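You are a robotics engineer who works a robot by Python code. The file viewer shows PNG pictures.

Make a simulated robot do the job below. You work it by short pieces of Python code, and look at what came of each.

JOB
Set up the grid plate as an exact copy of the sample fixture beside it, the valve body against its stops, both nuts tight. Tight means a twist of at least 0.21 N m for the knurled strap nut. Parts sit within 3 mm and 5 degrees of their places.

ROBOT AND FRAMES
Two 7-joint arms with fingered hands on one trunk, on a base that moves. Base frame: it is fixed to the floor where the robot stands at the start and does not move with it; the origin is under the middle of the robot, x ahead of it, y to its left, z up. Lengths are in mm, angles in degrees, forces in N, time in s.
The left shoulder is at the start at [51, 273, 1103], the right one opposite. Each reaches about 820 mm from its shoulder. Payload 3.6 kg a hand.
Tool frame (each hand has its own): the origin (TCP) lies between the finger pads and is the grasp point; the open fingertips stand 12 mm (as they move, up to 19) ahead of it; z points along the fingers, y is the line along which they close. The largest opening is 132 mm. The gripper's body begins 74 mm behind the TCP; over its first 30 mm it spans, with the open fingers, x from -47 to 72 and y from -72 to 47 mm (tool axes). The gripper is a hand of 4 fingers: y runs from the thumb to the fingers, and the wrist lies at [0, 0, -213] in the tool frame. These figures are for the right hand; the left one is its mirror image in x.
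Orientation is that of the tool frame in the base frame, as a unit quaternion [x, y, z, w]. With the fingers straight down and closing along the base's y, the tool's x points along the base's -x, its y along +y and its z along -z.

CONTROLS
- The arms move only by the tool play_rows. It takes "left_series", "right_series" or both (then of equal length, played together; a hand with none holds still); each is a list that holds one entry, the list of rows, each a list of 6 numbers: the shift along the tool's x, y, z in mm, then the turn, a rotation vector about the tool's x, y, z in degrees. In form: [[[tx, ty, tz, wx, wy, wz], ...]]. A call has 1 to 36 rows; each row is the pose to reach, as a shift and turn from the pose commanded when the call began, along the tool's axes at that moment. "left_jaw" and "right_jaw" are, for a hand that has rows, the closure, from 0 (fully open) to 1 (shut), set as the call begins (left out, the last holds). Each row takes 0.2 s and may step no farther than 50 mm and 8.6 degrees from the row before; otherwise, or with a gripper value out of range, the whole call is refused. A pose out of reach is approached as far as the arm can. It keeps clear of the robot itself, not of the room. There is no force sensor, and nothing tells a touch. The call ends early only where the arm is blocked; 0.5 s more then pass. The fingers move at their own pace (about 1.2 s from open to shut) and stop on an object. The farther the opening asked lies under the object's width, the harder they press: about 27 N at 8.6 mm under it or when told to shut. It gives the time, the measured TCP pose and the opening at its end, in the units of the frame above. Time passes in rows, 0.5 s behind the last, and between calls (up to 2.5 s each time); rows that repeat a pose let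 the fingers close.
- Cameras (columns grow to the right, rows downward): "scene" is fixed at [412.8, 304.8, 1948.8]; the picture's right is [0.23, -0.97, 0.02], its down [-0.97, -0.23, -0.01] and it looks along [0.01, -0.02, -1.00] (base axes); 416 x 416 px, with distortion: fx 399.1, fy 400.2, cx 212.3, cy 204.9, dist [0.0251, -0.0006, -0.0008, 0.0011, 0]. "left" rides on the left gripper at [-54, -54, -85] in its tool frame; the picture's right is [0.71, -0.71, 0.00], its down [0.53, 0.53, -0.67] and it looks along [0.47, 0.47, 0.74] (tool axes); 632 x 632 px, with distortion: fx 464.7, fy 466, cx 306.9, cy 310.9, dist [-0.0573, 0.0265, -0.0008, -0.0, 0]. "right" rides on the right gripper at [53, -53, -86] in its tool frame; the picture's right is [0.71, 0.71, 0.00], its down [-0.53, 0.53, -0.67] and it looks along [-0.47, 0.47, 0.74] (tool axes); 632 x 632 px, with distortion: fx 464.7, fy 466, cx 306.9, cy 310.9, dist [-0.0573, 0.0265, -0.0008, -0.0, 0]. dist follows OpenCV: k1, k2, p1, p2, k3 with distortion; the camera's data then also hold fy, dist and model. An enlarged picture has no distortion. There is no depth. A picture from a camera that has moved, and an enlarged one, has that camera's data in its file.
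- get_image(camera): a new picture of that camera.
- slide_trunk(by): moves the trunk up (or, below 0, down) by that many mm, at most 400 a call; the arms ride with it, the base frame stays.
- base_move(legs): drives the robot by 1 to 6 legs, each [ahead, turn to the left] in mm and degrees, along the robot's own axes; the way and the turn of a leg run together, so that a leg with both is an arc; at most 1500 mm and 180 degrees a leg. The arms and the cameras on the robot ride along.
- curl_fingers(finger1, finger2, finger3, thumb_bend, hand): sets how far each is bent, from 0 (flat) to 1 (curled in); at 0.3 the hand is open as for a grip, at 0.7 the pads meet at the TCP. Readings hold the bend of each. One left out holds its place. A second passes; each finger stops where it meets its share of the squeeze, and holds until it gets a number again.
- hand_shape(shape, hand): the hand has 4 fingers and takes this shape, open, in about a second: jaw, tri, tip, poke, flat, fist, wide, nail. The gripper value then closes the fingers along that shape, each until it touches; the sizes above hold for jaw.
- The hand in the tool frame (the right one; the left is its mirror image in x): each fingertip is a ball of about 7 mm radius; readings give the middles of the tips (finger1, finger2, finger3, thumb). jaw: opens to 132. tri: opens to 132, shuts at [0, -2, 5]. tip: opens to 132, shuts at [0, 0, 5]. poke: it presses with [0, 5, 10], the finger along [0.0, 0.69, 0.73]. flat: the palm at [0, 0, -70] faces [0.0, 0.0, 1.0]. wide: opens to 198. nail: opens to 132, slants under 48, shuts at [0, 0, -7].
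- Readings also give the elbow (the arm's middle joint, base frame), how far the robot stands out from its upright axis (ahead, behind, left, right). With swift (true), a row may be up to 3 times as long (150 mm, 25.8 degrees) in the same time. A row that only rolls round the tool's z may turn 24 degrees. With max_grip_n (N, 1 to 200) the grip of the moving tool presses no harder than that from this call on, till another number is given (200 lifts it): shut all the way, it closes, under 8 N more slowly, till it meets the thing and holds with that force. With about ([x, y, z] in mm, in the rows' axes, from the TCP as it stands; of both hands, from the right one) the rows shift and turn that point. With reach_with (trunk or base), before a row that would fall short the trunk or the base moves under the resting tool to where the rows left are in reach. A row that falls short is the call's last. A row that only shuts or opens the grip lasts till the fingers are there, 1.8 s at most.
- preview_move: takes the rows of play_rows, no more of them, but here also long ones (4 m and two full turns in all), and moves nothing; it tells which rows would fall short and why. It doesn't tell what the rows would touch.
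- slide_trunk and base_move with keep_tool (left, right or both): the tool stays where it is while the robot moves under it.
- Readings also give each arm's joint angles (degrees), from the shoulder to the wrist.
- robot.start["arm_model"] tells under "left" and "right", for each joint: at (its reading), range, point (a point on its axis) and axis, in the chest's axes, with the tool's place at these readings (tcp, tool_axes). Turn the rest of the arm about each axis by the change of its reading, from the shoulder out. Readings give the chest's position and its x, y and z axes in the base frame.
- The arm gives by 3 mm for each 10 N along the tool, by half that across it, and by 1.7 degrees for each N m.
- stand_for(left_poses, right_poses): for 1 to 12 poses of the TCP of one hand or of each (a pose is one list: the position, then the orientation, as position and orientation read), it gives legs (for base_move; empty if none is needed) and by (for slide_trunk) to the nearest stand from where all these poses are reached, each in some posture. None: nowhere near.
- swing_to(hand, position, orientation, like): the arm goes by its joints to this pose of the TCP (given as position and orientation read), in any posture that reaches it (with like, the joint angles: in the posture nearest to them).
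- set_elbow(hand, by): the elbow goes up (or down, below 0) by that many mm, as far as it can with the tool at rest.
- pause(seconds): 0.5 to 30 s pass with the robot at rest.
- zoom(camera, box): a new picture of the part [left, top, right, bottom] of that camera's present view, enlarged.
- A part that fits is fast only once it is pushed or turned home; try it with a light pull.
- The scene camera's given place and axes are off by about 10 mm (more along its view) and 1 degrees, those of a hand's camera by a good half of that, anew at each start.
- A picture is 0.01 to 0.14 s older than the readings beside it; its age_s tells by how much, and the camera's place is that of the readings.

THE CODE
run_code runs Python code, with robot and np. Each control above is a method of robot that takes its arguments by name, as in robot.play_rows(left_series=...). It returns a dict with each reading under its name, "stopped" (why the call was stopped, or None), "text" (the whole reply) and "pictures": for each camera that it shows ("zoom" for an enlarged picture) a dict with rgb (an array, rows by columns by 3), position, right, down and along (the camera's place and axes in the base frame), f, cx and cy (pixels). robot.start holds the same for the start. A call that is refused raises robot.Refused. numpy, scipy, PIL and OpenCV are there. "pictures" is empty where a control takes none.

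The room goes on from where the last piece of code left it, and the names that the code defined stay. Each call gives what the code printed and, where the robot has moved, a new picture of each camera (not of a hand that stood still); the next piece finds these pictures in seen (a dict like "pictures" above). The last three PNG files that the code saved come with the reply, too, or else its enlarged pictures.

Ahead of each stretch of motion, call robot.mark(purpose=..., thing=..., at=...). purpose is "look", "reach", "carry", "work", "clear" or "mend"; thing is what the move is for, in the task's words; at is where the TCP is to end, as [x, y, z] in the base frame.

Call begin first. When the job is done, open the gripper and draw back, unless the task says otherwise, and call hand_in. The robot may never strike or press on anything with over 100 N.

Request:
begin()

```text
The code runs in /workdir/runs/start0.
time: 0.0
left_position: [313.2, 362.2, 1168.8]
left_orientation: [0.0, 1.0, 0.0, 0.001]
left_finger_gap: 132.1
left_shape: jaw
left_bend: [0.3, 0.3, 0.3, 0.3]
left_fingertips: [[-73.4, 0.0, 5.6], [0.2, 72.9, 5.1], [72.5, -0.6, 4.4], [0.1, -73.4, 4.4]]
left_joint angles: [126.3, 95.1, -78.2, 109.8, -50.5, 115.2, -40.1]
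left_elbow: [132.1, 539.0, 1246.0]
right_position: [352.0, 38.6, 1172.6]
right_orientation: [0.0, 1.0, 0.0, 0.0]
right_finger_gap: 131.9
right_shape: jaw
right_bend: [0.3, 0.3, 0.3, 0.3]
right_fingertips: [[71.7, -0.6, 5.0], [-0.5, 72.4, 4.5], [-71.7, -0.6, 5.0], [0.4, -72.9, 5.9]]
right_joint angles: [121.7, 20.5, -52.7, 72.2, 112.8, -115.2, -1.3]
right_elbow: [320.3, -217.5, 1253.5]
trunk travel left (down, up): [-350.0, 326.0]
robot x, y, heading: [-0.4, 1.1, 0.2]
stands out: [433.0, 250.0, 613.0, 344.0]
chest position: [15.3, 0.4, 1072.7]
chest axes: [[0.998, 0.0, -0.0633], [0.0, 1.0, -0.0001], [0.0633, 0.0001, 0.998]]
at 0 s; pictures: scene, right, left
```

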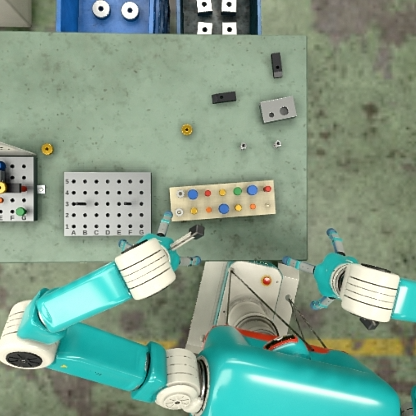

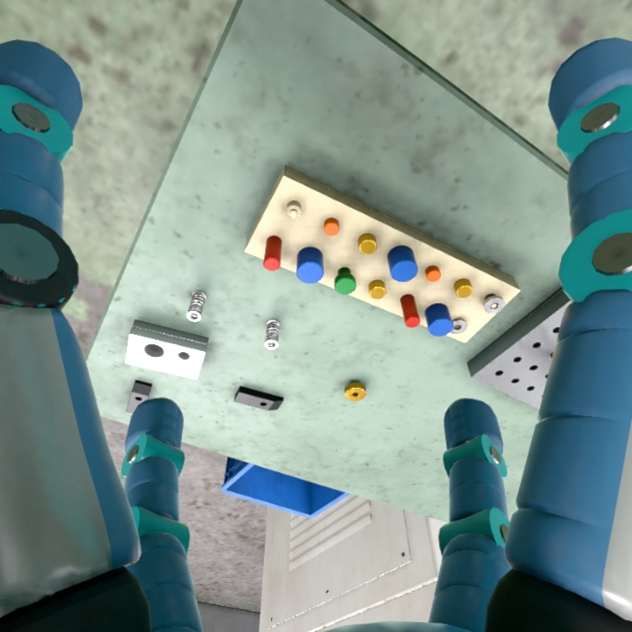

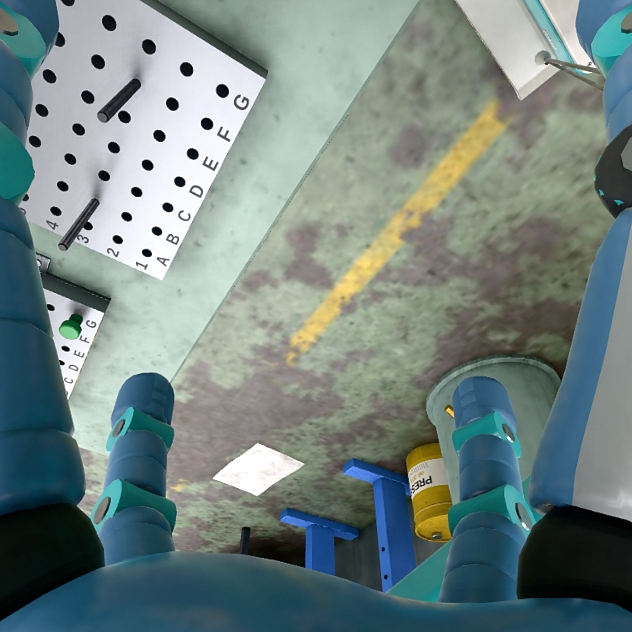

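```python
import pprint, os
print({k:v for k,v in robot.start.items() if k not in('pictures','text')})
for c,p in robot.start['pictures'].items():
    print(c,{k:v for k,v in p.items() if k!='rgb'})
from PIL import Image
def save(p,name):
    Image.fromarray(p['rgb'] if isinstance(p,dict) else p).save(name)
Z={}
def zoom(cam,box,name):
    r=robot.zoom(camera=cam,box=box)
    p=r['pictures']['zoom']; Z[name]=p; save(p,name+'.png'); 
    print(name,p['rgb'].shape,{k:v for k,v in p.items() if k!='rgb'})
    return p
zoom('scene',[0,135,100,235],'s_sample')
zoom('scene',[55,150,160,255],'s_plate')
zoom('scene',[160,140,290,270],'s_tray')
```

```text
{'stopped': None, 'time': 0.0, 'left_position': [313.2, 362.2, 1168.8], 'left_orientation': [0.0, 1.0, 0.0, 0.001], 'left_finger_gap': 132.1, 'left_shape': 'jaw', 'left_bend': [0.3, 0.3, 0.3, 0.3], 'left_fingertips': [[-73.4, 0.0, 5.6], [0.2, 72.9, 5.1], [72.5, -0.6, 4.4], [0.1, -73.4, 4.4]], 'left_joint angles': [126.3, 95.1, -78.2, 109.8, -50.5, 115.2, -40.1], 'left_elbow': [132.1, 539.0, 1246.0], 'right_position': [352.0, 38.6, 1172.6], 'right_orientation': [0.0, 1.0, 0.0, 0.0], 'right_finger_gap': 131.9, 'right_shape': 'jaw', 'right_bend': [0.3, 0.3, 0.3, 0.3], 'right_fingertips': [[71.7, -0.6, 5.0], [-0.5, 72.4, 4.5], [-71.7, -0.6, 5.0], [0.4, -72.9, 5.9]], 'right_joint angles': [121.7, 20.5, -52.7, 72.2, 112.8, -115.2, -1.3], 'right_elbow': [320.3, -217.5, 1253.5], 'trunk travel left (down, up)': [-350.0, 326.0], 'robot x, y, heading': [-0.4, 1.1, 0.2], 'stands out': [433.0, 250.0, 613.0, 344.0], 'chest position': [15.3, 0.4, 1072.7], 'chest axes': [[0.998, 0.0, -0.0633], [0.0, 1.0, -0.0001], [0.0633, 0.0001, 0.998]], 'arm_model': {'left': {'at': [126.34, 95.06, -78.24, 109.81, -50.54, 115.23, -40.07], 'range': [[-66.0, 170.0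], [-23.0, 147.0], [-147.0, 147.0], [2.0, 144.0], [-164.0, 164.0], [-115.0, 115.0], [-172.0, 172.0]], 'point': [[19.1, 214.5, 1.5], [35.2, 273.1, 32.1], [51.1, 357.1, 70.3], [106.9, 541.0, 178.0], [169.0, 497.7, 238.1], [277.5, 362.1, 328.6], [281.0, 362.1, 273.7]], 'axis': [[0.0002, -0.9553, -0.2956], [-0.5931, -0.2381, 0.7691], [-0.1689, -0.8972, -0.408], [0.7411, 0.1573, -0.6527], [-0.5541, 0.6923, -0.4623], [0.7637, 0.6437, 0.0486], [-0.0634, -0.0001, 0.998]], 'slides': [False, False, False, False, False, False, False], 'tcp': [291.0, 362.2, 116.2], 'tool_axes': [[-0.998, 0.0, -0.0634], [0.0, 1.0, 0.0001], [0.0634, 0.0001, -0.998]]}, 'right': {'at': [121.69, 20.53, -52.66, 72.22, 112.82, -115.21, -1.27], 'range': [[-66.0, 170.0], [-23.0, 147.0], [-147.0, 147.0], [2.0, 144.0], [-164.0, 164.0], [-115.0, 115.0], [-172.0, 172.0]], 'point': [[19.1, -214.6, 1.4], [36.2, -273.6, 30.8], [115.6, -264.3, 79.3], [292.9, -215.9, 200.9], [318.3, -137.9, 252.1], [317.0, 39.2, 335.6], [320.5, 39.2, 280.7]], 'axis': [[-0.0002, -0.9554, 0.2955], [0.526, -0.2514, -0.8125], [0.849, 0.0993, 0.5189], [-0.4484, -0.384, 0.8071], [-0.0069, 0.9045, 0.4265], [0.9978, -0.0222, 0.0633], [0.0633, 0.0001, -0.998]], 'slides': [False, False, False, False, False, False, False], 'tcp': [330.5, 39.2, 123.1], 'tool_axes': [[-0.998, 0.0001, -0.0633], [0.0001, 1.0, 0.0001], [0.0633, 0.0001, -0.998]]}}}
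scene {'position': array([ 412.8,  304.8, 1948.8]), 'right': array([ 0.229 , -0.9732,  0.0184]), 'down': array([-0.9733, -0.2292, -0.0107]), 'along': array([ 0.0146, -0.0154, -0.9998]), 'f': 399.1, 'cx': 212.3, 'cy': 204.9, 'fy': 400.2, 'dist': array([ 0.0251, -0.0006, -0.0008,  0.0011,  0.    ]), 'model': 'radial', 'age_s': 0.126}
right {'position': array([ 299.2,  -14.6, 1259.2]), 'right': array([-7.068e-01,  7.074e-01, -1.000e-04]), 'down': array([0.5259, 0.5256, 0.6687]), 'along': array([ 0.473 ,  0.4726, -0.7436]), 'f': 464.7, 'cx': 306.9, 'cy': 310.9, 'fy': 466.0, 'dist': array([-0.0573,  0.0265, -0.0008, -0.    ,  0.    ]), 'model': 'radial', 'age_s': 0.04}
left {'position': array([ 367.2,  307.8, 1253.1]), 'right': array([-7.075e-01, -7.067e-01, -6.000e-04]), 'down': array([-0.5256,  0.5255,  0.669 ]), 'along': array([-0.4725,  0.4737, -0.7432]), 'f': 464.7, 'cx': 306.9, 'cy': 310.9, 'fy': 466.0, 'dist': array([-0.0573,  0.0265, -0.0008, -0.    ,  0.    ]), 'model': 'radial', 'age_s': 0.051}
s_sample (416, 416, 3) {'position': array([ 412.8,  304.8, 1948.8]), 'right': array([ 0.229 , -0.9732,  0.0184]), 'down': array([-0.9733, -0.2292, -0.0107]), 'along': array([ 0.0146, -0.0154, -0.9998]), 'f': 1669.1, 'cx': 883.8, 'cy': 290.5, 'age_s': 0.126}
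s_plate (416, 416, 3) {'position': array([ 412.8,  304.8, 1948.8]), 'right': array([ 0.229 , -0.9732,  0.0184]), 'down': array([-0.9733, -0.2292, -0.0107]), 'along': array([ 0.0146, -0.0154, -0.9998]), 'f': 1587.0, 'cx': 623.9, 'cy': 217.3, 'age_s': 0.126}
s_tray (416, 416, 3) {'position': array([ 412.8,  304.8, 1948.8]), 'right': array([ 0.229 , -0.9732,  0.0184]), 'down': array([-0.9733, -0.2292, -0.0107]), 'along': array([ 0.0146, -0.0154, -0.9998]), 'f': 1278.4, 'cx': 167.4, 'cy': 207.5, 'age_s': 0.126}
at 0 s; pictures: s_sample.png, s_plate.png, s_tray.png
```

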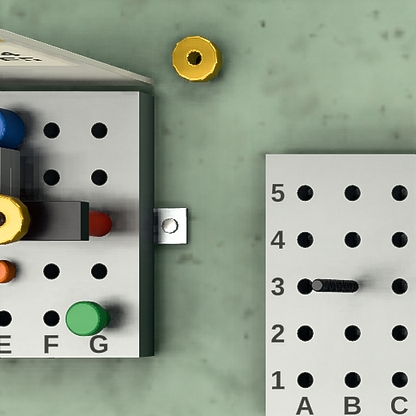

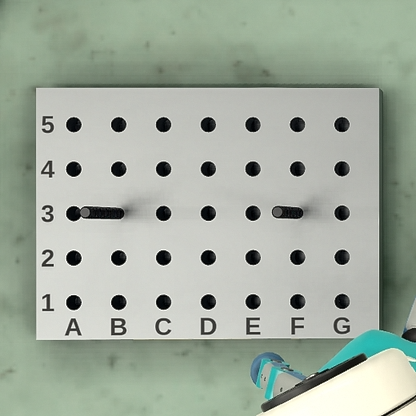

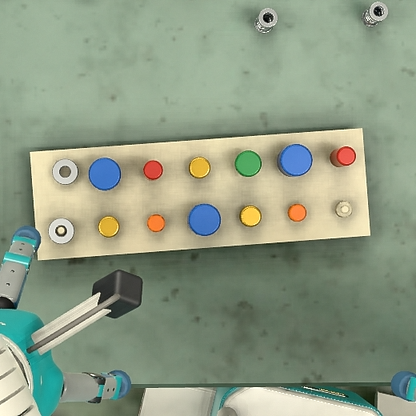

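```python
zoom('scene',[205,40,305,140],'s_parts')
zoom('right',[235,150,525,440],'r_tray')
zoom('right',[110,270,300,460],'r_parts')
```

```text
s_parts (416, 416, 3) {'position': array([ 412.8,  304.8, 1948.8]), 'right': array([ 0.229 , -0.9732,  0.0184]), 'down': array([-0.9733, -0.2292, -0.0107]), 'along': array([ 0.0146, -0.0154, -0.9998]), 'f': 1663.7, 'cx': 30.5, 'cy': 683.3, 'age_s': 0.126}
r_tray (632, 632, 3) {'position': array([ 299.2,  -14.6, 1259.2]), 'right': array([-7.068e-01,  7.074e-01, -1.000e-04]), 'down': array([0.5259, 0.5256, 0.6687]), 'along': array([ 0.473 ,  0.4726, -0.7436]), 'f': 998.8, 'cx': 155.5, 'cy': 350.5, 'age_s': 0.04}
r_parts (632, 632, 3) {'position': array([ 299.2,  -14.6, 1259.2]), 'right': array([-7.068e-01,  7.074e-01, -1.000e-04]), 'down': array([0.5259, 0.5256, 0.6687]), 'along': array([ 0.473 ,  0.4726, -0.7436]), 'f': 1522.1, 'cx': 654.6, 'cy': 135.9, 'age_s': 0.04}
at 0 s; pictures: s_parts.png, r_tray.png, r_parts.png
```

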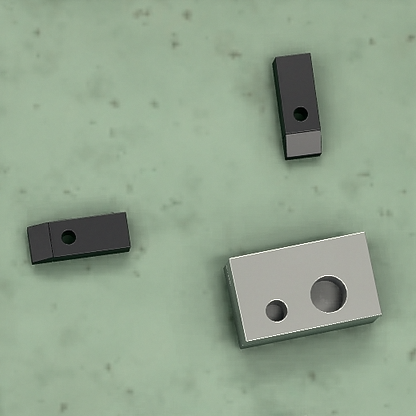

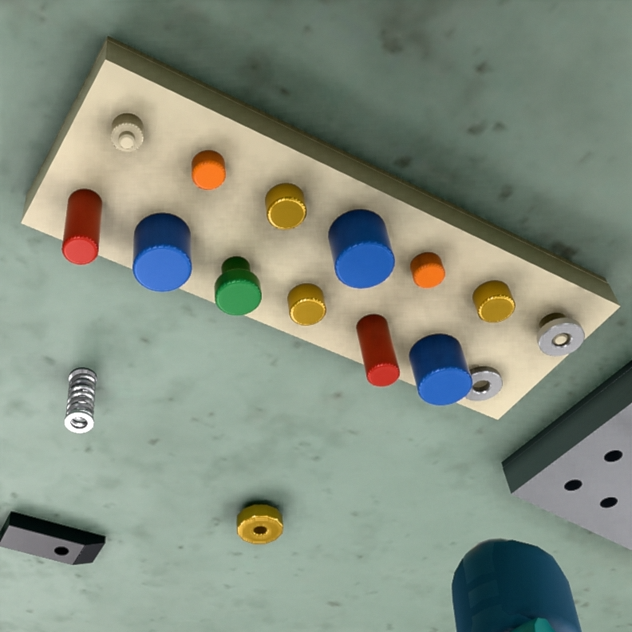

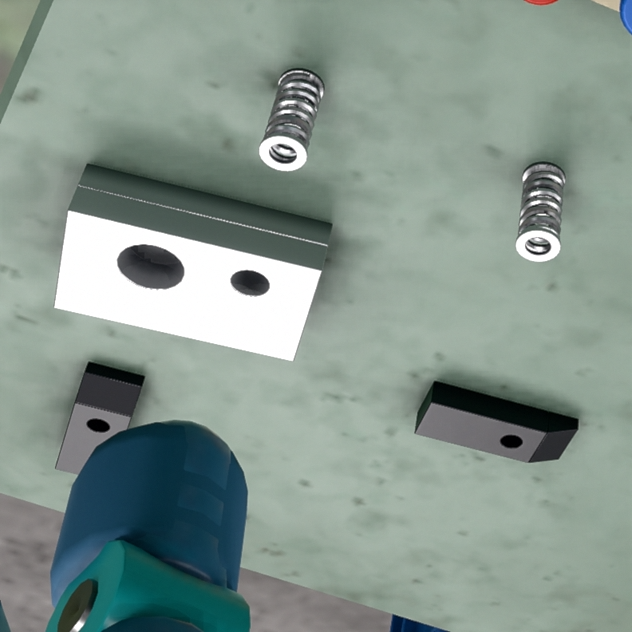

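```python
zoom('right',[380,230,520,370],'r_tray2')
zoom('right',[245,175,385,315],'r_tray3')
zoom('left',[0,0,320,320],'l_plate')
```

```text
r_tray2 (632, 632, 3) {'position': array([ 299.2,  -14.6, 1259.2]), 'right': array([-7.068e-01,  7.074e-01, -1.000e-04]), 'down': array([0.5259, 0.5256, 0.6687]), 'along': array([ 0.473 ,  0.4726, -0.7436]), 'f': 2059.9, 'cx': -324.5, 'cy': 364.3, 'age_s': 0.04}
r_tray3 (632, 632, 3) {'position': array([ 299.2,  -14.6, 1259.2]), 'right': array([-7.068e-01,  7.074e-01, -1.000e-04]), 'down': array([0.5259, 0.5256, 0.6687]), 'along': array([ 0.473 ,  0.4726, -0.7436]), 'f': 2086.2, 'cx': 279.2, 'cy': 612.5, 'age_s': 0.04}
l_plate (632, 632, 3) {'position': array([ 367.2,  307.8, 1253.1]), 'right': array([-7.075e-01, -7.067e-01, -6.000e-04]), 'down': array([-0.5256,  0.5255,  0.669 ]), 'along': array([-0.4725,  0.4737, -0.7432]), 'f': 891.2, 'cx': 606.3, 'cy': 612.7, 'age_s': 0.051}
at 0 s; pictures: r_tray2.png, r_tray3.png, l_plate.png
```

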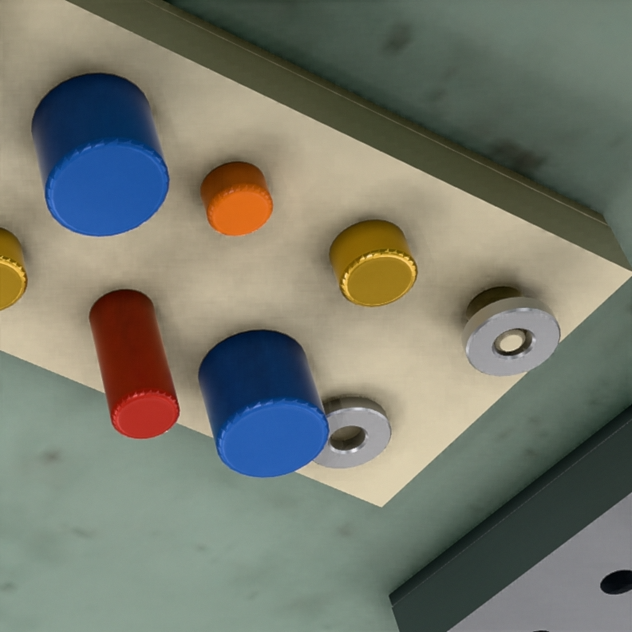

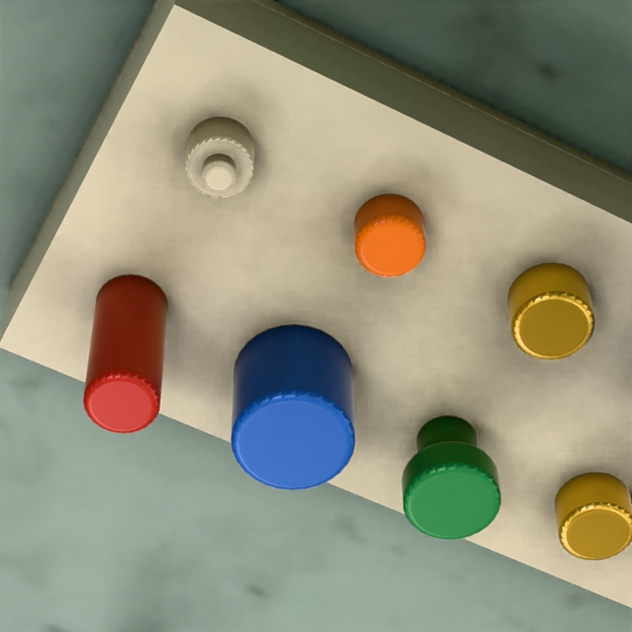

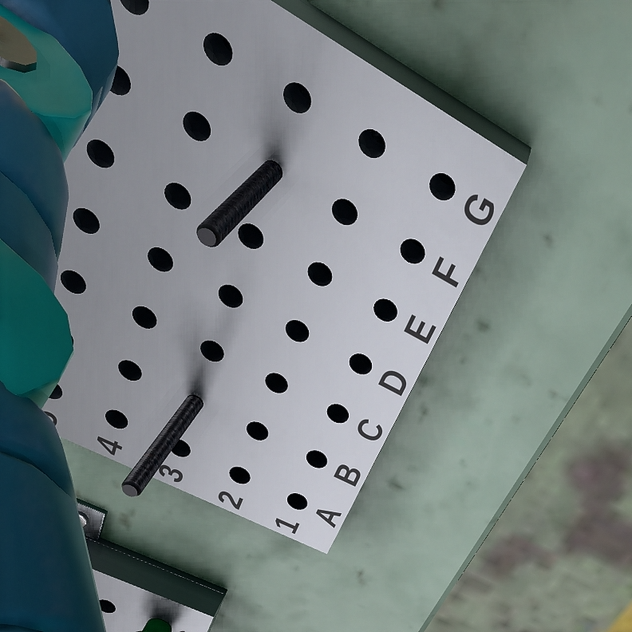

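```python
import cv2
from scipy.spatial.transform import Rotation as Rot
from scipy.optimize import least_squares
np.set_printoptions(precision=1,suppress=True,linewidth=160)
def Kof(p):
    return np.array([[p['f'],0,p['cx']],[0,p.get('fy',p['f']),p['cy']],[0,0,1.]])
def Rof(p):
    return np.array([p['right'],p['down'],p['along']],float).T
def ray(p,uv):
    d=np.array(p.get('dist',np.zeros(5)),float)
    n=cv2.undistortPoints(np.array([[uv]],float),Kof(p),d)[0,0]
    v=Rof(p)@np.array([n[0],n[1],1]); return np.array(p['position'],float),v/np.linalg.norm(v)
def onz(p,uv,z):
    o,v=ray(p,uv); return o+v*(z-o[2])/v[2]
def proj(p,X):
    X=np.atleast_2d(np.array(X,float)); c=(X-np.array(p['position']))@Rof(p)
    uv,_=cv2.projectPoints(c,np.zeros(3),np.zeros(3),Kof(p),np.array(p.get('dist',np.zeros(5)),float))
    return uv[:,0]
def tri(*obs):
    A=np.zeros((3,3));b=np.zeros(3);rs=[]
    for p,uv in obs:
        o,v=ray(p,uv);M=np.eye(3)-np.outer(v,v);A+=M;b+=M@o;rs.append((o,M))
    X=np.linalg.solve(A,b)
    return X,[round(float(np.linalg.norm(M@(X-o))),1) for o,M in rs]
S0=robot.start['pictures']
sp,lp=Z['s_plate'],Z['l_plate']
for n,a,b in [('G1',(342,302),(442,186)),('A1',(74,302),(297,501)),('G4',(342,169),(218,48)),('A4',(74,169),(117,419)),('studF top',(277,212),(207,236)),('studB top',(85,212),(131,489))]:
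    print(n,*tri((sp,a),(lp,b)))
st,rt=Z['s_tray'],Z['r_tray']
for n,a,b in [('corner',(371,236),(107,57)),('corner',(362,128),(22,221)),('corner',(30,152),(499,418)),('corner',(39,260),(618,304)),('red',(346,156),(80,250)),('blue',(296,160),(162,267)),('green',(248,163),(238,297)),('yel',(199,168),(307,311)),('or',(297,213),(209,176)),('washer',(61,231),(561,337)),('washer2',(65,172),(483,385)),('spring',(267,18),(79,422))]:
    print(n,*tri((st,a),(rt,b)))
sq,rq=Z['s_parts'],Z['r_parts']
for n,a,b in [('vb',(382,314),(69,211)),('vb',(245,340),(322,269)),('vb',(228,258),(293,360)),('vb',(365,233),(55,307)),('strap1 hole',(68,237),(511,441)),('strap2 hole',(301,114),(98,425))]:
    print(n,*tri((sq,a),(rq,b)))
```

```text
G1 [320.3 481.3 729.3] [2.3, 2.3]
A1 [281.7 653.3 815.7] [0.3, 0.3]
G4 [425.  488.1 798.4] [9.7, 9.7]
A4 [377.7 673.1 820. ] [4.3, 4.3]
studF top [384.9 512.6 887. ] [6.4, 6.4]
studB top [354.3 632.2 904.9] [3.7, 3.7]
corner [448.1 109.8 853.9] [3.8, 3.8]
corner [536.7 138.  857.8] [4.7, 4.7]
corner [448.8 412.  863. ] [1.1, 1.1]
corner [360.9 383.8 861.4] [0.6, 0.6]
red [506.9 151.7 896.7] [4.6, 4.6]
blue [494.8 190.6 884.2] [4.0, 4.0]
green [482.8 229.6 883. ] [3.3, 3.3]
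yel [470.  268.4 871.4] [3.3, 3.3]
or [452.4 178.1 866.8] [3.7, 3.7]
washer [389.7 370.4 874.5] [1.0, 1.0]
washer2 [439.1 378.8 867.4] [1.2, 1.2]
spring [606.9 239.9 875. ] [4.8, 4.8]
vb [719.9 114.5 867.1] [5.8, 5.8]
vb [683.5 198.8 863.7] [5.2, 5.2]
vb [732.9 221.8 865.5] [5.4, 5.4]
vb [768.8 137.6 868. ] [5.8, 5.8]
strap1 hole [725.  328.4 853. ] [4.4, 4.4]
strap2 hole [840.4 195.2 854.2] [5.5, 5.5]
at 0 s; pictures: none, as the robot has not moved
```

```python
sc=S0['scene']
for n,uv in [('FR corner',(307,261)),('BR corner',(306,36)),('front left',(0,262)),('back left',(0,32)),('nut1',(187,130)),('nut2',(47,149)),('spr2',(278,144))]:
    print(n,onz(sc,uv,843))
# plate pitch vs height from left cam
for z in (850,860,870):
    a=onz(lp,(442,186),z);b=onz(lp,(297,501),z);c=onz(lp,(218,48),z);d=onz(lp,(117,419),z)
    print(z,a,b,np.linalg.norm(a-b)/6,np.linalg.norm(a-c)/3,np.linalg.norm(b-d)/3)
    a=onz(sp,(342,302),z);b=onz(sp,(74,302),z);c=onz(sp,(342,169),z)
    print('  scene',a,b,np.linalg.norm(a-b)/6,np.linalg.norm(a-c)/3)
for z in (100,200,300,400): print('base corner',z,onz(S0['left'],(521,99),z), onz(sc,(188,340),z),onz(sc,(204,262),z),onz(sc,(299,272),z))
zoom('scene',[170,245,330,405],'s_base')
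zoom('left',[400,0,632,232],'l_base')
zoom('scene',[0,120,70,190],'s_card')
```

```text
FR corner [338.   -3.3 843. ]
BR corner [943.6 141.8 843. ]
front left [145.  815.5 843. ]
back left [753.5 959.6 843. ]
nut1 [614.3 403.4 843. ]
nut2 [473.6 764.4 843. ]
spr2 [635.1 148.7 843. ]
850 [332.9 441.4 850. ] [288.7 626.2 850. ] 31.674704698343817 31.67689130877319 31.514313755485848
  scene [327.4 463.8 850. ] [285.4 642.7 850. ] 30.622410508006414 30.59511580629165
860 [333.8 438.1 860. ] [290.6 618.3 860. ] 30.888926859139065 30.891059224705387 30.732514853092244
  scene [328.2 462.4 860. ] [286.6 639.6 860. ] 30.343720932942656 30.316674635866736
870 [334.6 434.7 870. ] [292.6 610.4 870. ] 30.103149019934307 30.10522714063758 29.95071595069865
  scene [328.9 460.9 870. ] [287.8 636.5 870. ] 30.065031357878897 30.03823346544178
base corner 100 [-247.3  196.5  100. ] [-189.5  243.4  100. ] [174.7 253.4 100. ] [ 229.9 -185.7  100. ]
base corner 200 [-194.   206.1  200. ] [-156.9  246.7  200. ] [187.6 256.2 200. ] [ 239.8 -159.1  200. ]
base corner 300 [-140.7  215.8  300. ] [-124.4  250.   300. ] [200.4 259.  300. ] [ 249.7 -132.6  300. ]
base corner 400 [-87.4 225.4 400. ] [-91.8 253.3 400. ] [213.3 261.8 400. ] [ 259.6 -106.1  400. ]
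s_base (416, 416, 3) {'position': array([ 412.8,  304.8, 1948.8]), 'right': array([ 0.2, -1. ,  0. ]), 'down': array([-1. , -0.2, -0. ]), 'along': array([ 0., -0., -1.]), 'f': 1040.1, 'cx': 110.2, 'cy': -102.7, 'age_s': 0.126}
l_base (632, 632, 3) {'position': array([ 367.2,  307.8, 1253.1]), 'right': array([-0.7, -0.7, -0. ]), 'down': array([-0.5,  0.5,  0.7]), 'along': array([-0.5,  0.5, -0.7]), 'f': 1215.5, 'cx': -244.4, 'cy': 836.4, 'age_s': 0.051}
s_card (416, 416, 3) {'position': array([ 412.8,  304.8, 1948.8]), 'right': array([ 0.2, -1. ,  0. ]), 'down': array([-1. , -0.2, -0. ]), 'along': array([ 0., -0., -1.]), 'f': 2387.0, 'cx': 1263.6, 'cy': 503.9, 'age_s': 0.126}
at 0 s; pictures: s_base.png, l_base.png, s_card.png
```

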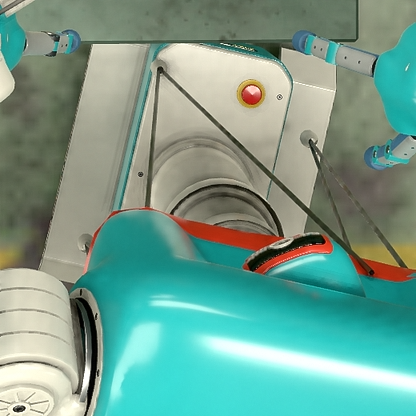

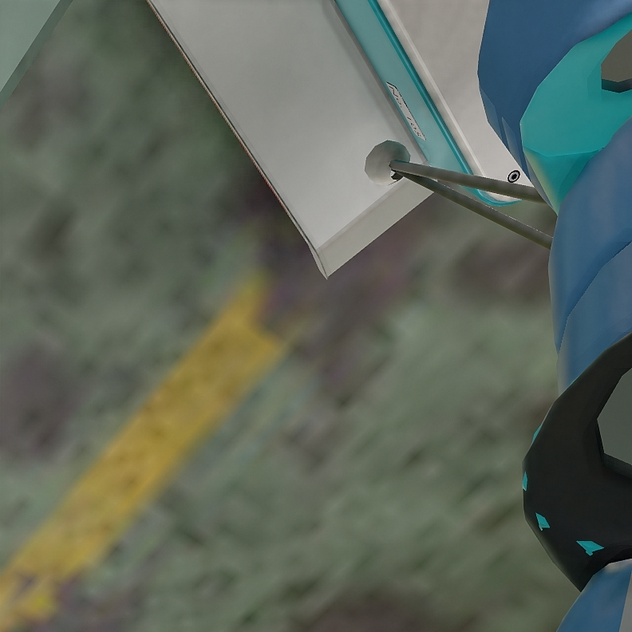

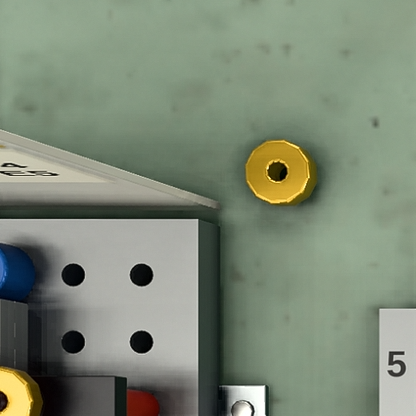

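```python
def Rdown(yaw):
    # fingers straight down, turned by yaw (deg) about base z from the start orientation
    return Rot.from_euler('z',yaw,degrees=True)*Rot.from_quat([0,1,0,0])
def pose(p,R): return [float(x) for x in p]+[float(x) for x in R.as_quat()]
pts={'plateA':(345,650,890),'plateG':(387,475,890),'trayR':(500,150,880),'trayL':(390,370,880),'vb':(726,168,865),'strap1':(725,328,858),'strap2':(840,195,858),'spr1':(607,240,870),'spr2':(632,148,870),'nut1':(614,403,855),'nut2':(474,764,855)}
for h in ('left','right'):
  for n,p in pts.items():
    r=robot.stand_for(**{h+'_poses':[pose(p,Rdown(-120))]})
    print(h,n,r['text'][:200].replace('\n',' | '))
print(robot.stand_for(left_poses=[pose(p,Rdown(-120)) for p in pts.values()])['text'])
```

```text
left plateA legs: [] | by: 0.0
left plateG legs: [] | by: 0.0
left trayR legs: [] | by: 0.0
left trayL legs: [] | by: 0.0
left vb legs: [[0.0, -56.3], [270.4, 0.0], [0.0, 41.3]] | by: 0.0
left strap1 legs: [[0.0, 63.4], [167.7, 0.0], [0.0, -93.4]] | by: 0.0
left strap2 legs: [[0.0, -36.9], [375.0, 0.0], [0.0, 21.9]] | by: 0.0
left spr1 legs: [[75.0, 0.0]] | by: 0.0
left spr2 legs: [[0.0, -30.0]] | by: 0.0
left nut1 legs: [[0.0, 45.0], [106.1, 0.0], [0.0, -45.0]] | by: -100.0
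left nut2 legs: [[0.0, 63.4], [167.7, 0.0], [0.0, -63.4]] | by: -100.0
right plateA legs: [[0.0, 81.9], [530.3, 0.0], [0.0, -81.9]] | by: 0.0
right plateG legs: [[0.0, 78.7], [382.4, 0.0], [0.0, -78.7]] | by: 0.0
right trayR legs: [[0.0, 63.4], [167.7, 0.0], [0.0, -63.4]] | by: 0.0
right trayL legs: [[0.0, -90.0], [-300.0, 0.0], [0.0, 90.0]] | by: 0.0
right vb legs: [[0.0, 63.4], [335.4, 0.0], [0.0, -48.4]] | by: 0.0
right strap1 legs: [[0.0, 63.4], [335.4, 0.0], [0.0, -33.4]] | by: 0.0
right strap2 legs: [[0.0, 56.3], [270.4, 0.0], [0.0, 3.7]] | by: 0.0
right spr1 legs: [[0.0, 63.4], [335.4, 0.0], [0.0, -63.4]] | by: 0.0
right spr2 legs: [[0.0, 63.4], [335.4, 0.0], [0.0, -63.4]] | by: 0.0
right nut1 legs: [[0.0, 56.3], [270.4, 0.0], [0.0, -26.3]] | by: 0.0
right nut2 legs: [[0.0, 84.3], [753.7, 0.0], [0.0, -84.3]] | by: 0.0
legs: [[0.0, 68.2], [403.9, 0.0], [0.0, -158.2]]
by: 300.0
at 0 s; pictures: scene
```

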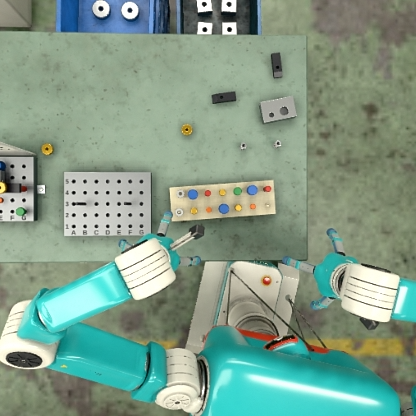

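```python
from scipy.spatial.transform import Slerp
import pickle
AM=robot.start['arm_model']
last=dict(robot.start)
CMD={h:(np.array(last[h+'_position'],float),Rot.from_quat(last[h+'_orientation'])) for h in('left','right')}
LOG=[]
def meas(h,r=None):
    r=r or last
    return np.array(r[h+'_position'],float),Rot.from_quat(r[h+'_orientation'])
def fk(h,q,chest=None):
    m=AM[h];R=np.eye(3);t=np.zeros(3);pts=[]
    for i in range(7):
        a=np.array(m['axis'][i]);a=a/np.linalg.norm(a);p=np.array(m['point'][i])
        pts.append(R@p+t)
        Ri=Rot.from_rotvec(a*np.radians(q[i]-m['at'][i])).as_matrix()
        t=t+R@(p-Ri@p);R=R@Ri
    P=R@np.array(m['tcp'])+t;Rt=R@np.array(m['tool_axes']).T
    cp,cR=chest or (np.array(last['chest position']),np.array(last['chest axes']).T)
    return cp+cR@P,Rot.from_matrix(cR@Rt),[cp+cR@p for p in pts]
def ik(h,P,R,q0,chest=None,w=0.02):
    lo,hi=np.array(AM[h]['range']).T
    q0=np.clip(q0,lo+.5,hi-.5)
    def f(q):
        p,r,_=fk(h,q,chest);return np.r_[p-P,(r*R.inv()).as_rotvec()*300,w*(q-q0)]
    s=least_squares(f,q0,bounds=(lo,hi));e=f(s.x)
    return s.x,np.linalg.norm(e[:3]),np.degrees(np.linalg.norm(e[3:6])/300)
def mkpath(P0,R0,wps,vmax=44.,wmax=7.5,acc=16.,v0=0.,rnd=25.):
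    """wps: list of (P,R[,speed mm/row[,corner radius]]). Returns list of (P,R) rows on a rounded, eased path."""
    Ps=[np.array(P0,float)]+[np.array(w[0],float) for w in wps];Rs=[R0]+[w[1] for w in wps]
    sp=[w[2] if len(w)>2 and w[2] else vmax for w in wps]; rr=[w[3] if len(w)>3 else rnd for w in wps]
    k=vmax/wmax
    L=[max(np.linalg.norm(Ps[i+1]-Ps[i]),k*np.degrees((Rs[i+1]*Rs[i].inv()).magnitude()),1e-3) for i in range(len(wps))]
    S=np.r_[0,np.cumsum(L)];sl=Slerp(S,Rot.concatenate(Rs))
    lin=lambda s:np.array([np.interp(s,S,[p[j] for p in Ps]) for j in range(3)])
    def at(s):
        s=min(max(s,0),S[-1])
        for i in range(1,len(S)-1):
            r=min(rr[i-1],L[i-1]/2,L[i]/2)
            if r>0 and abs(s-S[i])<r:
                t=(s-S[i]+r)/(2*r);return (1-t)**2*lin(S[i]-r)+2*t*(1-t)*Ps[i]+t*t*lin(S[i]+r),sl(s)
        return lin(s),sl(s)
    g=np.linspace(0,S[-1],800);v=np.array([sp[min(np.searchsorted(S,s,side='right')-1,len(sp)-1)] for s in g],float);ds=g[1]-g[0]
    v[0]=min(v[0],max(v0,acc/3));v[-1]=min(v[-1],acc/4)
    for i in range(1,len(g)):v[i]=min(v[i],np.sqrt(v[i-1]**2+2*acc*ds))
    for i in range(len(g)-2,-1,-1):v[i]=min(v[i],np.sqrt(v[i+1]**2+2*acc*ds))
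    T=np.r_[0,np.cumsum(2*ds/(v[1:]+v[:-1]))];n=max(1,int(np.ceil(T[-1]-0.05)))
    return [at(np.interp(T[-1]*(i+1)/n,T,g)) for i in range(n)]
def torows(P0,R0,path):
    return [[float(x) for x in np.r_[R0.inv().apply(P-P0),np.degrees((R0.inv()*R).as_rotvec())]] for P,R in path]
def note(r):
    global last
    last={**last,**{k:v for k,v in r.items()}};LOG.append(r);return r
def status(h='left'):
    P,R=meas(h);Pc,Rc=CMD[h]
    print(h,'t',last['time'],'stopped',last['stopped'],'P',P,'meas-cmd',np.round(P-Pc,2),'rot',np.round(np.degrees((R*Rc.inv()).as_rotvec()),2),'gap',last[h+'_finger_gap'],'q',last[h+'_joint angles'])
def play(h,path,jaw=None,**kw):
    while path:
        P0,R0=CMD[h];seg,path=path[:36],path[36:]
        a={h+'_series':[torows(P0,R0,seg)]}
        if jaw is not None:a[h+'_jaw']=float(jaw);jaw=None
        r=note(robot.play_rows(**a,**kw))
        CMD[h]=seg[-1]
        if r['stopped']:
            print('STOPPED',r['text']);CMD[h]=meas(h);break
    status(h);return r
def go(h,wps,jaw=None,pk={},**kw):
    return play(h,mkpath(*CMD[h],wps,**pk),jaw,**kw)
def prev(h,wps,**pk):
    p=mkpath(*CMD[h],wps,**pk);n=len(p)
    if n>36:p=[p[int(round(i))] for i in np.linspace(0,n-1,36)]
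    print(n,'rows;',robot.preview_move(**{h+'_series':[torows(*CMD[h],p)]})['text'])
def Rcam(A,pitch=48.,h='left'):
    # tool orientation with the hand camera looking along azimuth A, pitch below horizontal (48 = tool upright)
    R=Rdown(A-(135 if h=='left' else 45))
    ax=np.array([np.sin(np.radians(A)),-np.cos(np.radians(A)),0])
    return Rot.from_rotvec(ax*np.radians(48-pitch))*R
def lookpose(T,A,pitch,D,h='left'):
    d=np.array([np.cos(np.radians(A))*np.cos(np.radians(pitch)),np.sin(np.radians(A))*np.cos(np.radians(pitch)),-np.sin(np.radians(pitch))])
    return np.array(T,float)-(D-114)*d,Rcam(A,pitch,h)
print(fk('left',last['left_joint angles'])[0])
SC=np.array([335,875,885.])
q=np.array(last['left_joint angles'])
for a in [(75,50,340),(65,45,340),(55,7,320),(40,7,320),(30,7,320)]:
    P,R=lookpose(SC,*a);print(a,P,*ik('left',P,R,q));prev('left',[(P,R)])
```

```text
[ 313.   362.6 1170.2]
(75, 50, 340) [ 297.4  734.7 1058.1] [ 157.6  114.9 -138.2   65.8  -86.8  109.  -172. ] 18.34609304269929 3.068741696116653
11 rows; left hand would fall short: row 4, 5, 6, 7, 8, 9, 10, 11 (row 4: joint 1, 6 at its end (1 is at the shoulder); short by 12.0 mm and 2.0 degrees; another posture of the arm reaches the last pose; with reach_with the robot looks for a place from which the rows are in reach)
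left fingertips at the last pose, as now bent (base frame): [[332.0, 671.0, 1056.0], [359.0, 771.0, 1052.0], [259.0, 798.0, 1052.0], [233.0, 698.0, 1056.0]]
(65, 45, 340) [ 267.5  730.2 1044.8] [ 130.2  123.6 -109.8   84.4  -89.5  107.2 -172. ] 30.26795000395833 5.709579499032064
12 rows; left hand would fall short: row 4, 5, 6, 7, 8, 9, 10, 11, 12 (row 4: joint 1, 6 at its end (1 is at the shoulder); short by 15.0 mm and 2.0 degrees; another posture of the arm reaches the last pose; with reach_with the robot looks for a place from which the rows are in reach)
left fingertips at the last pose, as now bent (base frame): [[291.0, 662.0, 1038.0], [334.0, 755.0, 1043.0], [241.0, 799.0, 1044.0], [197.0, 706.0, 1038.0]]
(55, 7, 320) [217.7 707.5 910.1] [  82.2  146.8 -109.3  125.7 -125.8   42.3 -152.5] 0.013725512819095372 0.0033478321608637423
14 rows; every row is in reach
left fingertips at the last pose, as now bent (base frame): [[238.0, 649.0, 874.0], [282.0, 713.0, 941.0], [198.0, 772.0, 941.0], [153.0, 708.0, 874.0]]
(40, 7, 320) [178.4 743.6 910.1] [  43.7  145.2 -102.   114.7 -147.3   -2.1 -132.1] 0.01566234596518044 0.0042831439256224456
16 rows; left hand would fall short: row 5, 6, 7, 8, 9, 10, 11, 12, 13, 14, 15, 16 (row 5: joint 1, 6 at its end (1 is at the shoulder); short by 38.0 mm and 7.0 degrees; another posture of the arm reaches the last pose; with reach_with the robot looks for a place from which the rows are in reach)
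left fingertips at the last pose, as now bent (base frame): [[182.0, 681.0, 874.0], [242.0, 731.0, 941.0], [176.0, 810.0, 941.0], [116.0, 760.0, 874.0]]
(30, 7, 320) [157.9 772.8 910.1] [  50.   143.2 -110.4  102.2 -160.8  -18.3 -130. ] 0.013395624810650202 0.0036466420269484295
17 rows; left hand would fall short: row 4, 5, 6, 7, 8, 9, 10, 11, 12, 13, 14, 15, 16, 17 (row 4: joint 1, 6 at its end (1 is at the shoulder); short by 8.0 mm and 2.0 degrees; another posture of the arm reaches the last pose; with reach_with the robot looks for a place from which the rows are in reach)
left fingertips at the last pose, as now bent (base frame): [[151.0, 710.0, 874.0], [218.0, 749.0, 941.0], [167.0, 839.0, 941.0], [99.0, 800.0, 874.0]]
at 0 s; pictures: scene
```

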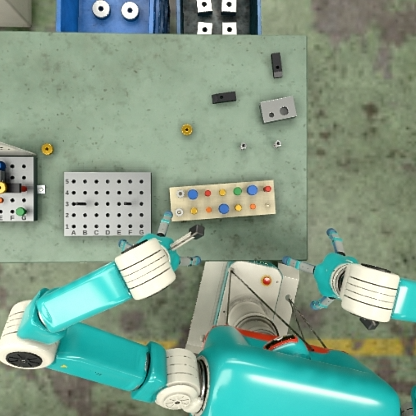

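```python
for a in [(75,38,320),(70,35,320),(65,35,320),(70,30,330),(80,40,300)]:
    P,R=lookpose(SC,*a);print(a,P,*ik('left',P,R,q));prev('left',[(P,R)])
for dz in (0,100,200):
    ch=(np.array(last['chest position'])+[0,0,dz],np.array(last['chest axes']).T)
    print('dz',dz)
    for n in ('plateA','plateG','trayR','trayL'):
        for zz in (0,90):
            P=np.array(pts[n])+[0,0,zz]
            print(n,zz,*ik('left',P,Rcam(103),q,ch))
```

```text
(75, 38, 320) [ 293.   718.2 1011.8] [ 106.4  120.7  -99.2   84.6  -85.4   92.9 -166.9] 0.013091463784097928 0.0021529898383768147
12 rows; left hand would fall short: row 5, 6, 7 (row 5: joint 1, 6 at its end (1 is at the shoulder); short by 28.0 mm and 4.0 degrees; another posture of the arm reaches the last pose; with reach_with the robot looks for a place from which the rows are in reach)
left fingertips at the last pose, as now bent (base frame): [[328.0, 657.0, 999.0], [355.0, 755.0, 1017.0], [255.0, 782.0, 1017.0], [229.0, 683.0, 999.0]]
(70, 35, 320) [ 277.3  716.4 1003.2] [ 106.6  125.7  -99.5   91.5  -88.2   90.1 -169.9] 0.012285650619055864 0.002194111726259972
12 rows; left hand would fall short: row 5, 6, 7, 8, 9 (row 5: joint 1, 6 at its end (1 is at the shoulder); short by 39.0 mm and 6.0 degrees; another posture of the arm reaches the last pose; with reach_with the robot looks for a place from which the rows are in reach)
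left fingertips at the last pose, as now bent (base frame): [[307.0, 653.0, 988.0], [342.0, 747.0, 1011.0], [245.0, 782.0, 1011.0], [210.0, 688.0, 988.0]]
(65, 35, 320) [ 263.7  722.1 1003.2] [ 108.1  128.8 -100.    95.3  -89.8   90.2 -172. ] 10.1724492695017 2.3158526073346417
12 rows; left hand would fall short: row 4, 5, 6, 7, 8, 9, 10, 11, 12 (row 4: joint 1, 6 at its end (1 is at the shoulder); short by 8.0 mm and 1.0 degrees; another posture of the arm reaches the last pose; with reach_with the robot looks for a place from which the rows are in reach)
left fingertips at the last pose, as now bent (base frame): [[288.0, 656.0, 988.0], [331.0, 747.0, 1011.0], [237.0, 791.0, 1011.0], [194.0, 699.0, 988.0]]
(70, 30, 330) [271.  699.2 993. ] [ 105.1  130.   -98.9  102.3  -92.9   86.8 -163.3] 0.011125821647004338 0.0021538743691572816
12 rows; left hand would fall short: row 5, 6, 7, 8 (row 5: joint 1, 6 at its end (1 is at the shoulder); short by 32.0 mm and 5.0 degrees; another posture of the arm reaches the last pose; with reach_with the robot looks for a place from which the rows are in reach)
left fingertips at the last pose, as now bent (base frame): [[302.0, 637.0, 973.0], [335.0, 729.0, 1005.0], [238.0, 764.0, 1005.0], [205.0, 672.0, 974.0]]
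(80, 40, 300) [ 310.3  734.7 1004.6] [ 104.   115.1 -100.8   75.1  -82.2   91.4 -166.3] 0.01522111400104577 0.002339777032941766
12 rows; every row is in reach
left fingertips at the last pose, as now bent (base frame): [[351.0, 676.0, 993.0], [368.0, 777.0, 1008.0], [267.0, 795.0, 1008.0], [249.0, 694.0, 994.0]]
dz 0
plateA 0 [  93.4  110.  -108.4   88.   -71.5   73.6 -131.2] 0.01101651176414192 0.0019325961980425374
plateA 90 [ 102.6  111.9 -101.4   84.7  -73.6   90.4 -131.2] 0.0105676650709073 0.001654574953420377
plateG 0 [ 94.  100.9 -99.7 111.5 -77.7  73.6 -96.3] 0.006637440869130528 0.0012744231599262868
plateG 90 [103.2 102.9 -94.  108.3 -71.8  88.2 -97.8] 0.00601564892311727 0.00107368021093721
trayR 0 [ 97.2  46.5 -88.7  91.2 -78.8  77.8 -59.6] 0.006701761865601131 0.0002969459430910368
trayR 90 [105.2  48.8 -85.1  88.7 -71.5  86.3 -61.9] 0.006669296449094928 0.00047861942469970656
trayL 0 [ 92.9  90.1 -94.6 121.  -81.1  72.9 -75. ] 0.005660988499936142 0.0010342890903310888
trayL 90 [102.4  92.9 -89.3 118.3 -71.3  85.2 -77.7] 0.004575162762454564 0.000824267385639723
dz 100
plateA 0 [  77.2  102.5 -109.    86.   -68.    56.1 -132.3] 0.013104076187935229 0.0025357835158425273
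plateA 90 [  92.1  109.4 -108.9   88.1  -71.2   71.7 -131.2] 0.01117137614945406 0.001979499952930236
plateG 0 [  81.9   94.1 -103.2  109.3  -85.    58.7  -93.4] 0.0074452150053322536 0.0014949094969780841
plateG 90 [  92.9  100.4 -100.2  111.6  -78.4   72.   -96. ] 0.006718924724447632 0.0012978788869408818
trayR 0 [ 88.4  41.6 -93.   88.  -86.7  69.4 -58.8] 0.00782567845329416 0.0002971566783800307
trayR 90 [ 96.3  46.1 -89.1  91.1 -79.6  76.9 -59.4] 0.006768202779695039 0.0002882956869878725
trayL 0 [ 81.4  83.2 -98.9 117.9 -92.9  61.1 -71. ] 0.0067776248230174314 0.0013000406614377936
trayL 90 [ 91.8  89.6 -95.2 120.9 -82.3  71.6 -74.7] 0.005780927286940963 0.0010596780169797807
dz 200
plateA 0 [  57.7   91.5 -101.2   77.6  -65.5   44.5 -134.4] 0.015876277428862724 0.003238336364848373
plateA 90 [  75.2  101.5 -108.6   85.5  -67.6   54.6 -132.5] 0.013354042751129194 0.0026081836706390105
plateG 0 [  69.4   83.8 -104.   101.1  -91.3   46.8  -90.5] 0.008302209670777333 0.0016442229328872298
plateG 90 [  80.6   93.2 -103.4  108.8  -85.7   57.4  -93. ] 0.007523522639150755 0.0015138141734010859
trayR 0 [ 79.8  34.4 -97.2  78.4 -92.4  61.3 -60.7] 0.010322146094475366 0.000321557487428593
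trayR 90 [ 87.5  41.  -93.4  87.3 -87.4  68.5 -58.8] 0.007997360553307622 0.00030252168158298866
trayL 0 [  70.2   73.6 -101.3  108.8 -102.8   51.7  -67.8] 0.00769727063808458 0.001548309575525066
trayL 90 [ 80.3  82.3 -99.3 117.3 -94.   60.1 -70.6] 0.006877316012372665 0.0013271687902930668
at 0 s; pictures: scene
```

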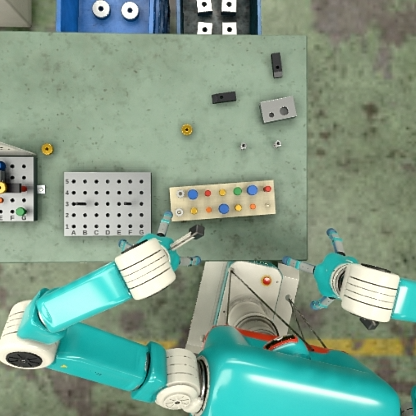

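```python
PICS=[]
def snap(name,h='left',box=None,show=True):
    r=robot.get_image(camera=h) if box is None else robot.zoom(camera=h,box=[int(round(b)) for b in box])
    p=dict(r['pictures'][h if box is None else 'zoom'])
    if h!='scene':
        src=r if h+'_position' in r else last
        p['tcp']=meas(h,src);p['cmd']=CMD[h];p['tips']=np.array(src[h+'_fingertips'])
    p['name']=name;Z[name]=p;PICS.append(p)
    if show:save(p,name+'.png')
    return p
p0=dict(S0['left']);p0['tcp']=meas('left',robot.start);p0['cmd']=CMD['left'];p0['tips']=np.array(robot.start['left_fingertips']);Z['L0']=p0
P1,R1=lookpose(SC,80,40,300)
W1=(np.array([335,490,1035.]),Rcam(102,46))
prev('left',[W1])
robot.mark(purpose='look',thing='sample fixture',at=[float(x) for x in P1])
go('left',[W1])
snap('L1')
prev('left',[(P1,R1)])
go('left',[(P1,R1)])
snap('L2',show=False)
```

```text
7 rows; every row is in reach
left fingertips at the last pose, as now bent (base frame): [[394.0, 450.0, 1029.0], [373.0, 551.0, 1033.0], [272.0, 530.0, 1033.0], [293.0, 429.0, 1029.0]]
left t 1.9 stopped None P [ 334.2  489.3 1034. ] meas-cmd [-0.8 -0.7 -1. ] rot [-0.2  0.4  0.5] gap 132.1 q [105.4, 111.2, -85.3, 112.7, -69.4, 100.5, -98.9]
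8 rows; every row is in reach
left fingertips at the last pose, as now bent (base frame): [[351.0, 676.0, 993.0], [368.0, 777.0, 1008.0], [267.0, 795.0, 1008.0], [249.0, 694.0, 994.0]]
left t 4.8 stopped None P [ 309.5  734.6 1006. ] meas-cmd [-0.8 -0.1  1.4] rot [0.2 0.2 0.1] gap 132.1 q [99.5, 115.1, -96.6, 75.2, -81.8, 91.5, -166.3]
at 5 s; pictures: scene, left, L1.png
```

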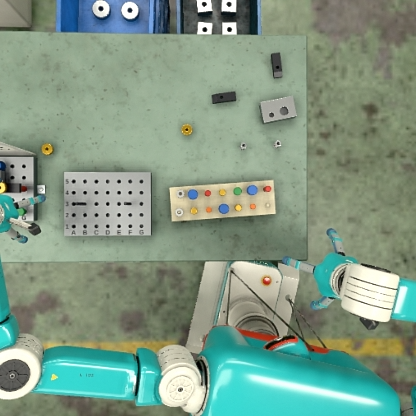

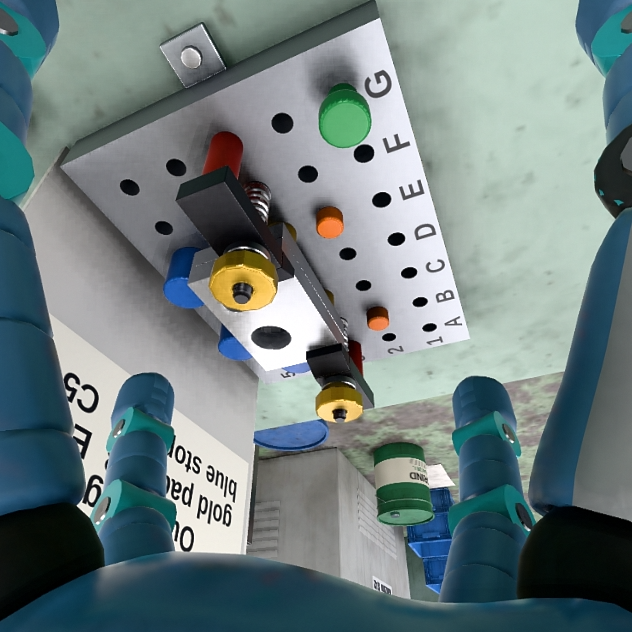

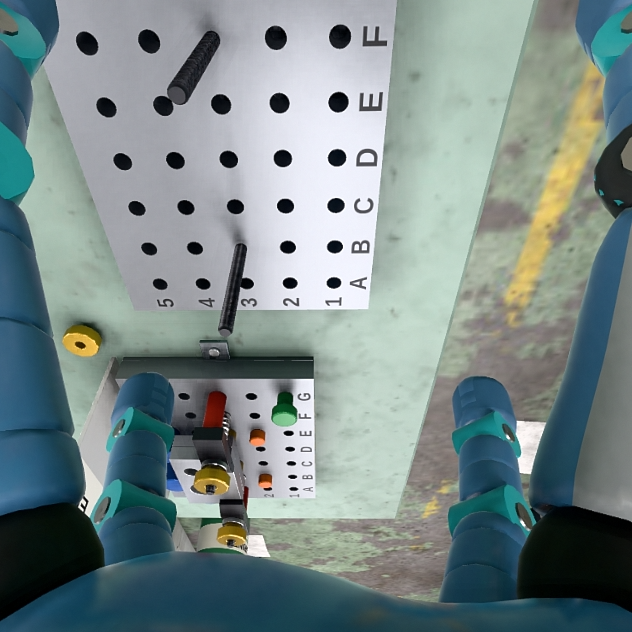

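```python
def up(p,name):
    Image.fromarray(p['rgb'][::-1,::-1].copy()).save(name+'.png')
p=snap('L2a',box=[150,110,350,310],show=False);up(p,'L2a')
p=snap('L2b',box=[210,250,410,450],show=False);up(p,'L2b')
p=snap('L2c',box=[20,310,270,560],show=False);up(p,'L2c')
```

```text
at 5 s; pictures: L2a.png, L2b.png, L2c.png
```

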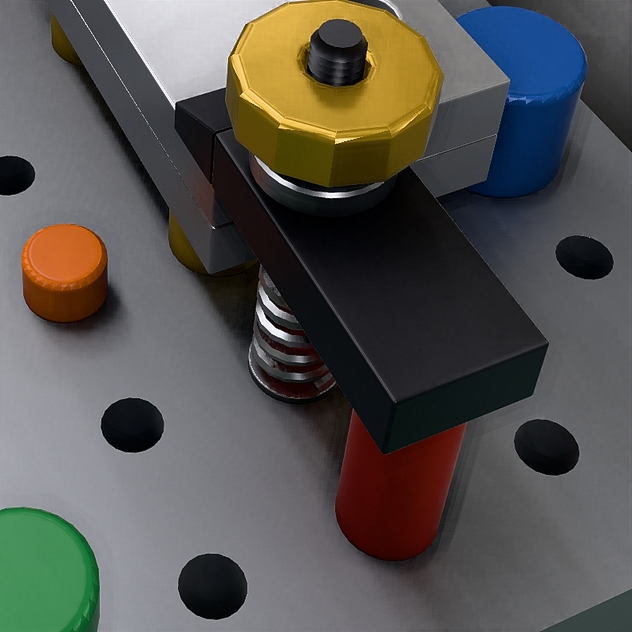

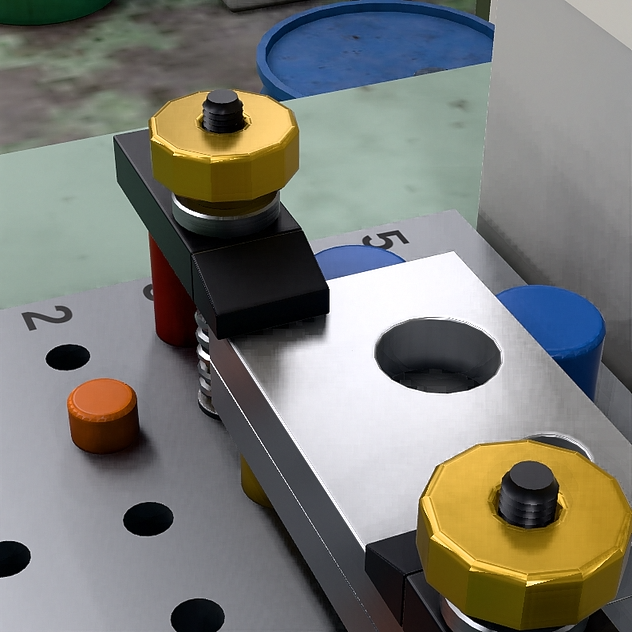

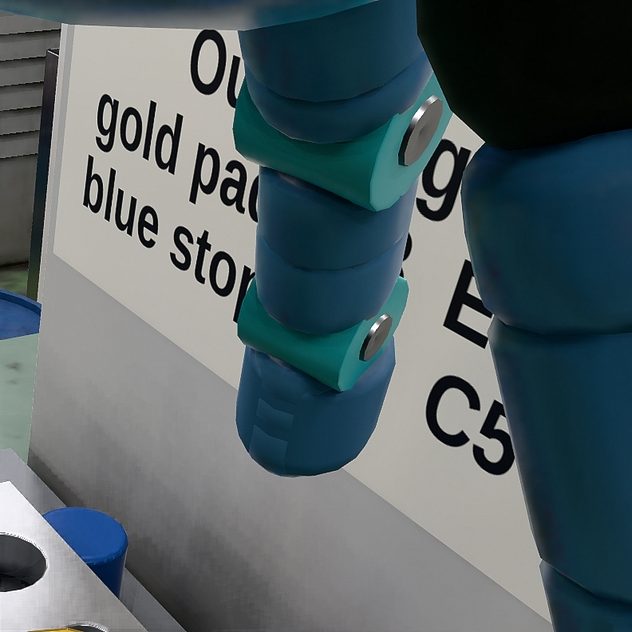

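```python
snap('L2d',box=[50,0,480,430],show=False)
for a in [(55,15,330),(52,15,340),(58,18,330)]:
    P,R=lookpose([380,880,935],*a);print(a,P,*ik('left',P,R,np.array(last['left_joint angles'])));prev('left',[(P,R)])
```

```text
(55, 15, 330) [260.3 709.1 990.9] [  88.4  140.5  -92.3  114.9  -99.    63.5 -172. ] 0.019506736200033323 0.005327745711251412
7 rows; every row is in reach
left fingertips at the last pose, as now bent (base frame): [[277.0, 646.0, 960.0], [327.0, 717.0, 1016.0], [243.0, 776.0, 1016.0], [193.0, 706.0, 960.0]]
(52, 15, 340) [245.6 708.  993.5] [  60.   144.8  -79.8  117.7  -90.2   45.5 -172. ] 5.875153580420316 1.6546657841051415
8 rows; left hand would fall short: row 6, 7, 8 (row 6: joint 7 at its end (1 is at the shoulder); short by 12.0 mm and 6.0 degrees; another posture of the arm reaches the last pose; with reach_with the robot looks for a place from which the rows are in reach)
left fingertips at the last pose, as now bent (base frame): [[259.0, 644.0, 962.0], [313.0, 713.0, 1018.0], [232.0, 776.0, 1019.0], [178.0, 708.0, 962.0]]
(58, 18, 330) [ 271.1  705.8 1001.7] [ 100.5  137.   -95.8  111.6 -100.1   75.2 -170.8] 0.004905042474352125 0.0010165094341148908
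7 rows; every row is in reach
left fingertips at the last pose, as now bent (base frame): [[291.0, 643.0, 973.0], [338.0, 718.0, 1024.0], [251.0, 773.0, 1024.0], [203.0, 697.0, 973.0]]
at 5 s; pictures: scene, 060_zoom.png
```

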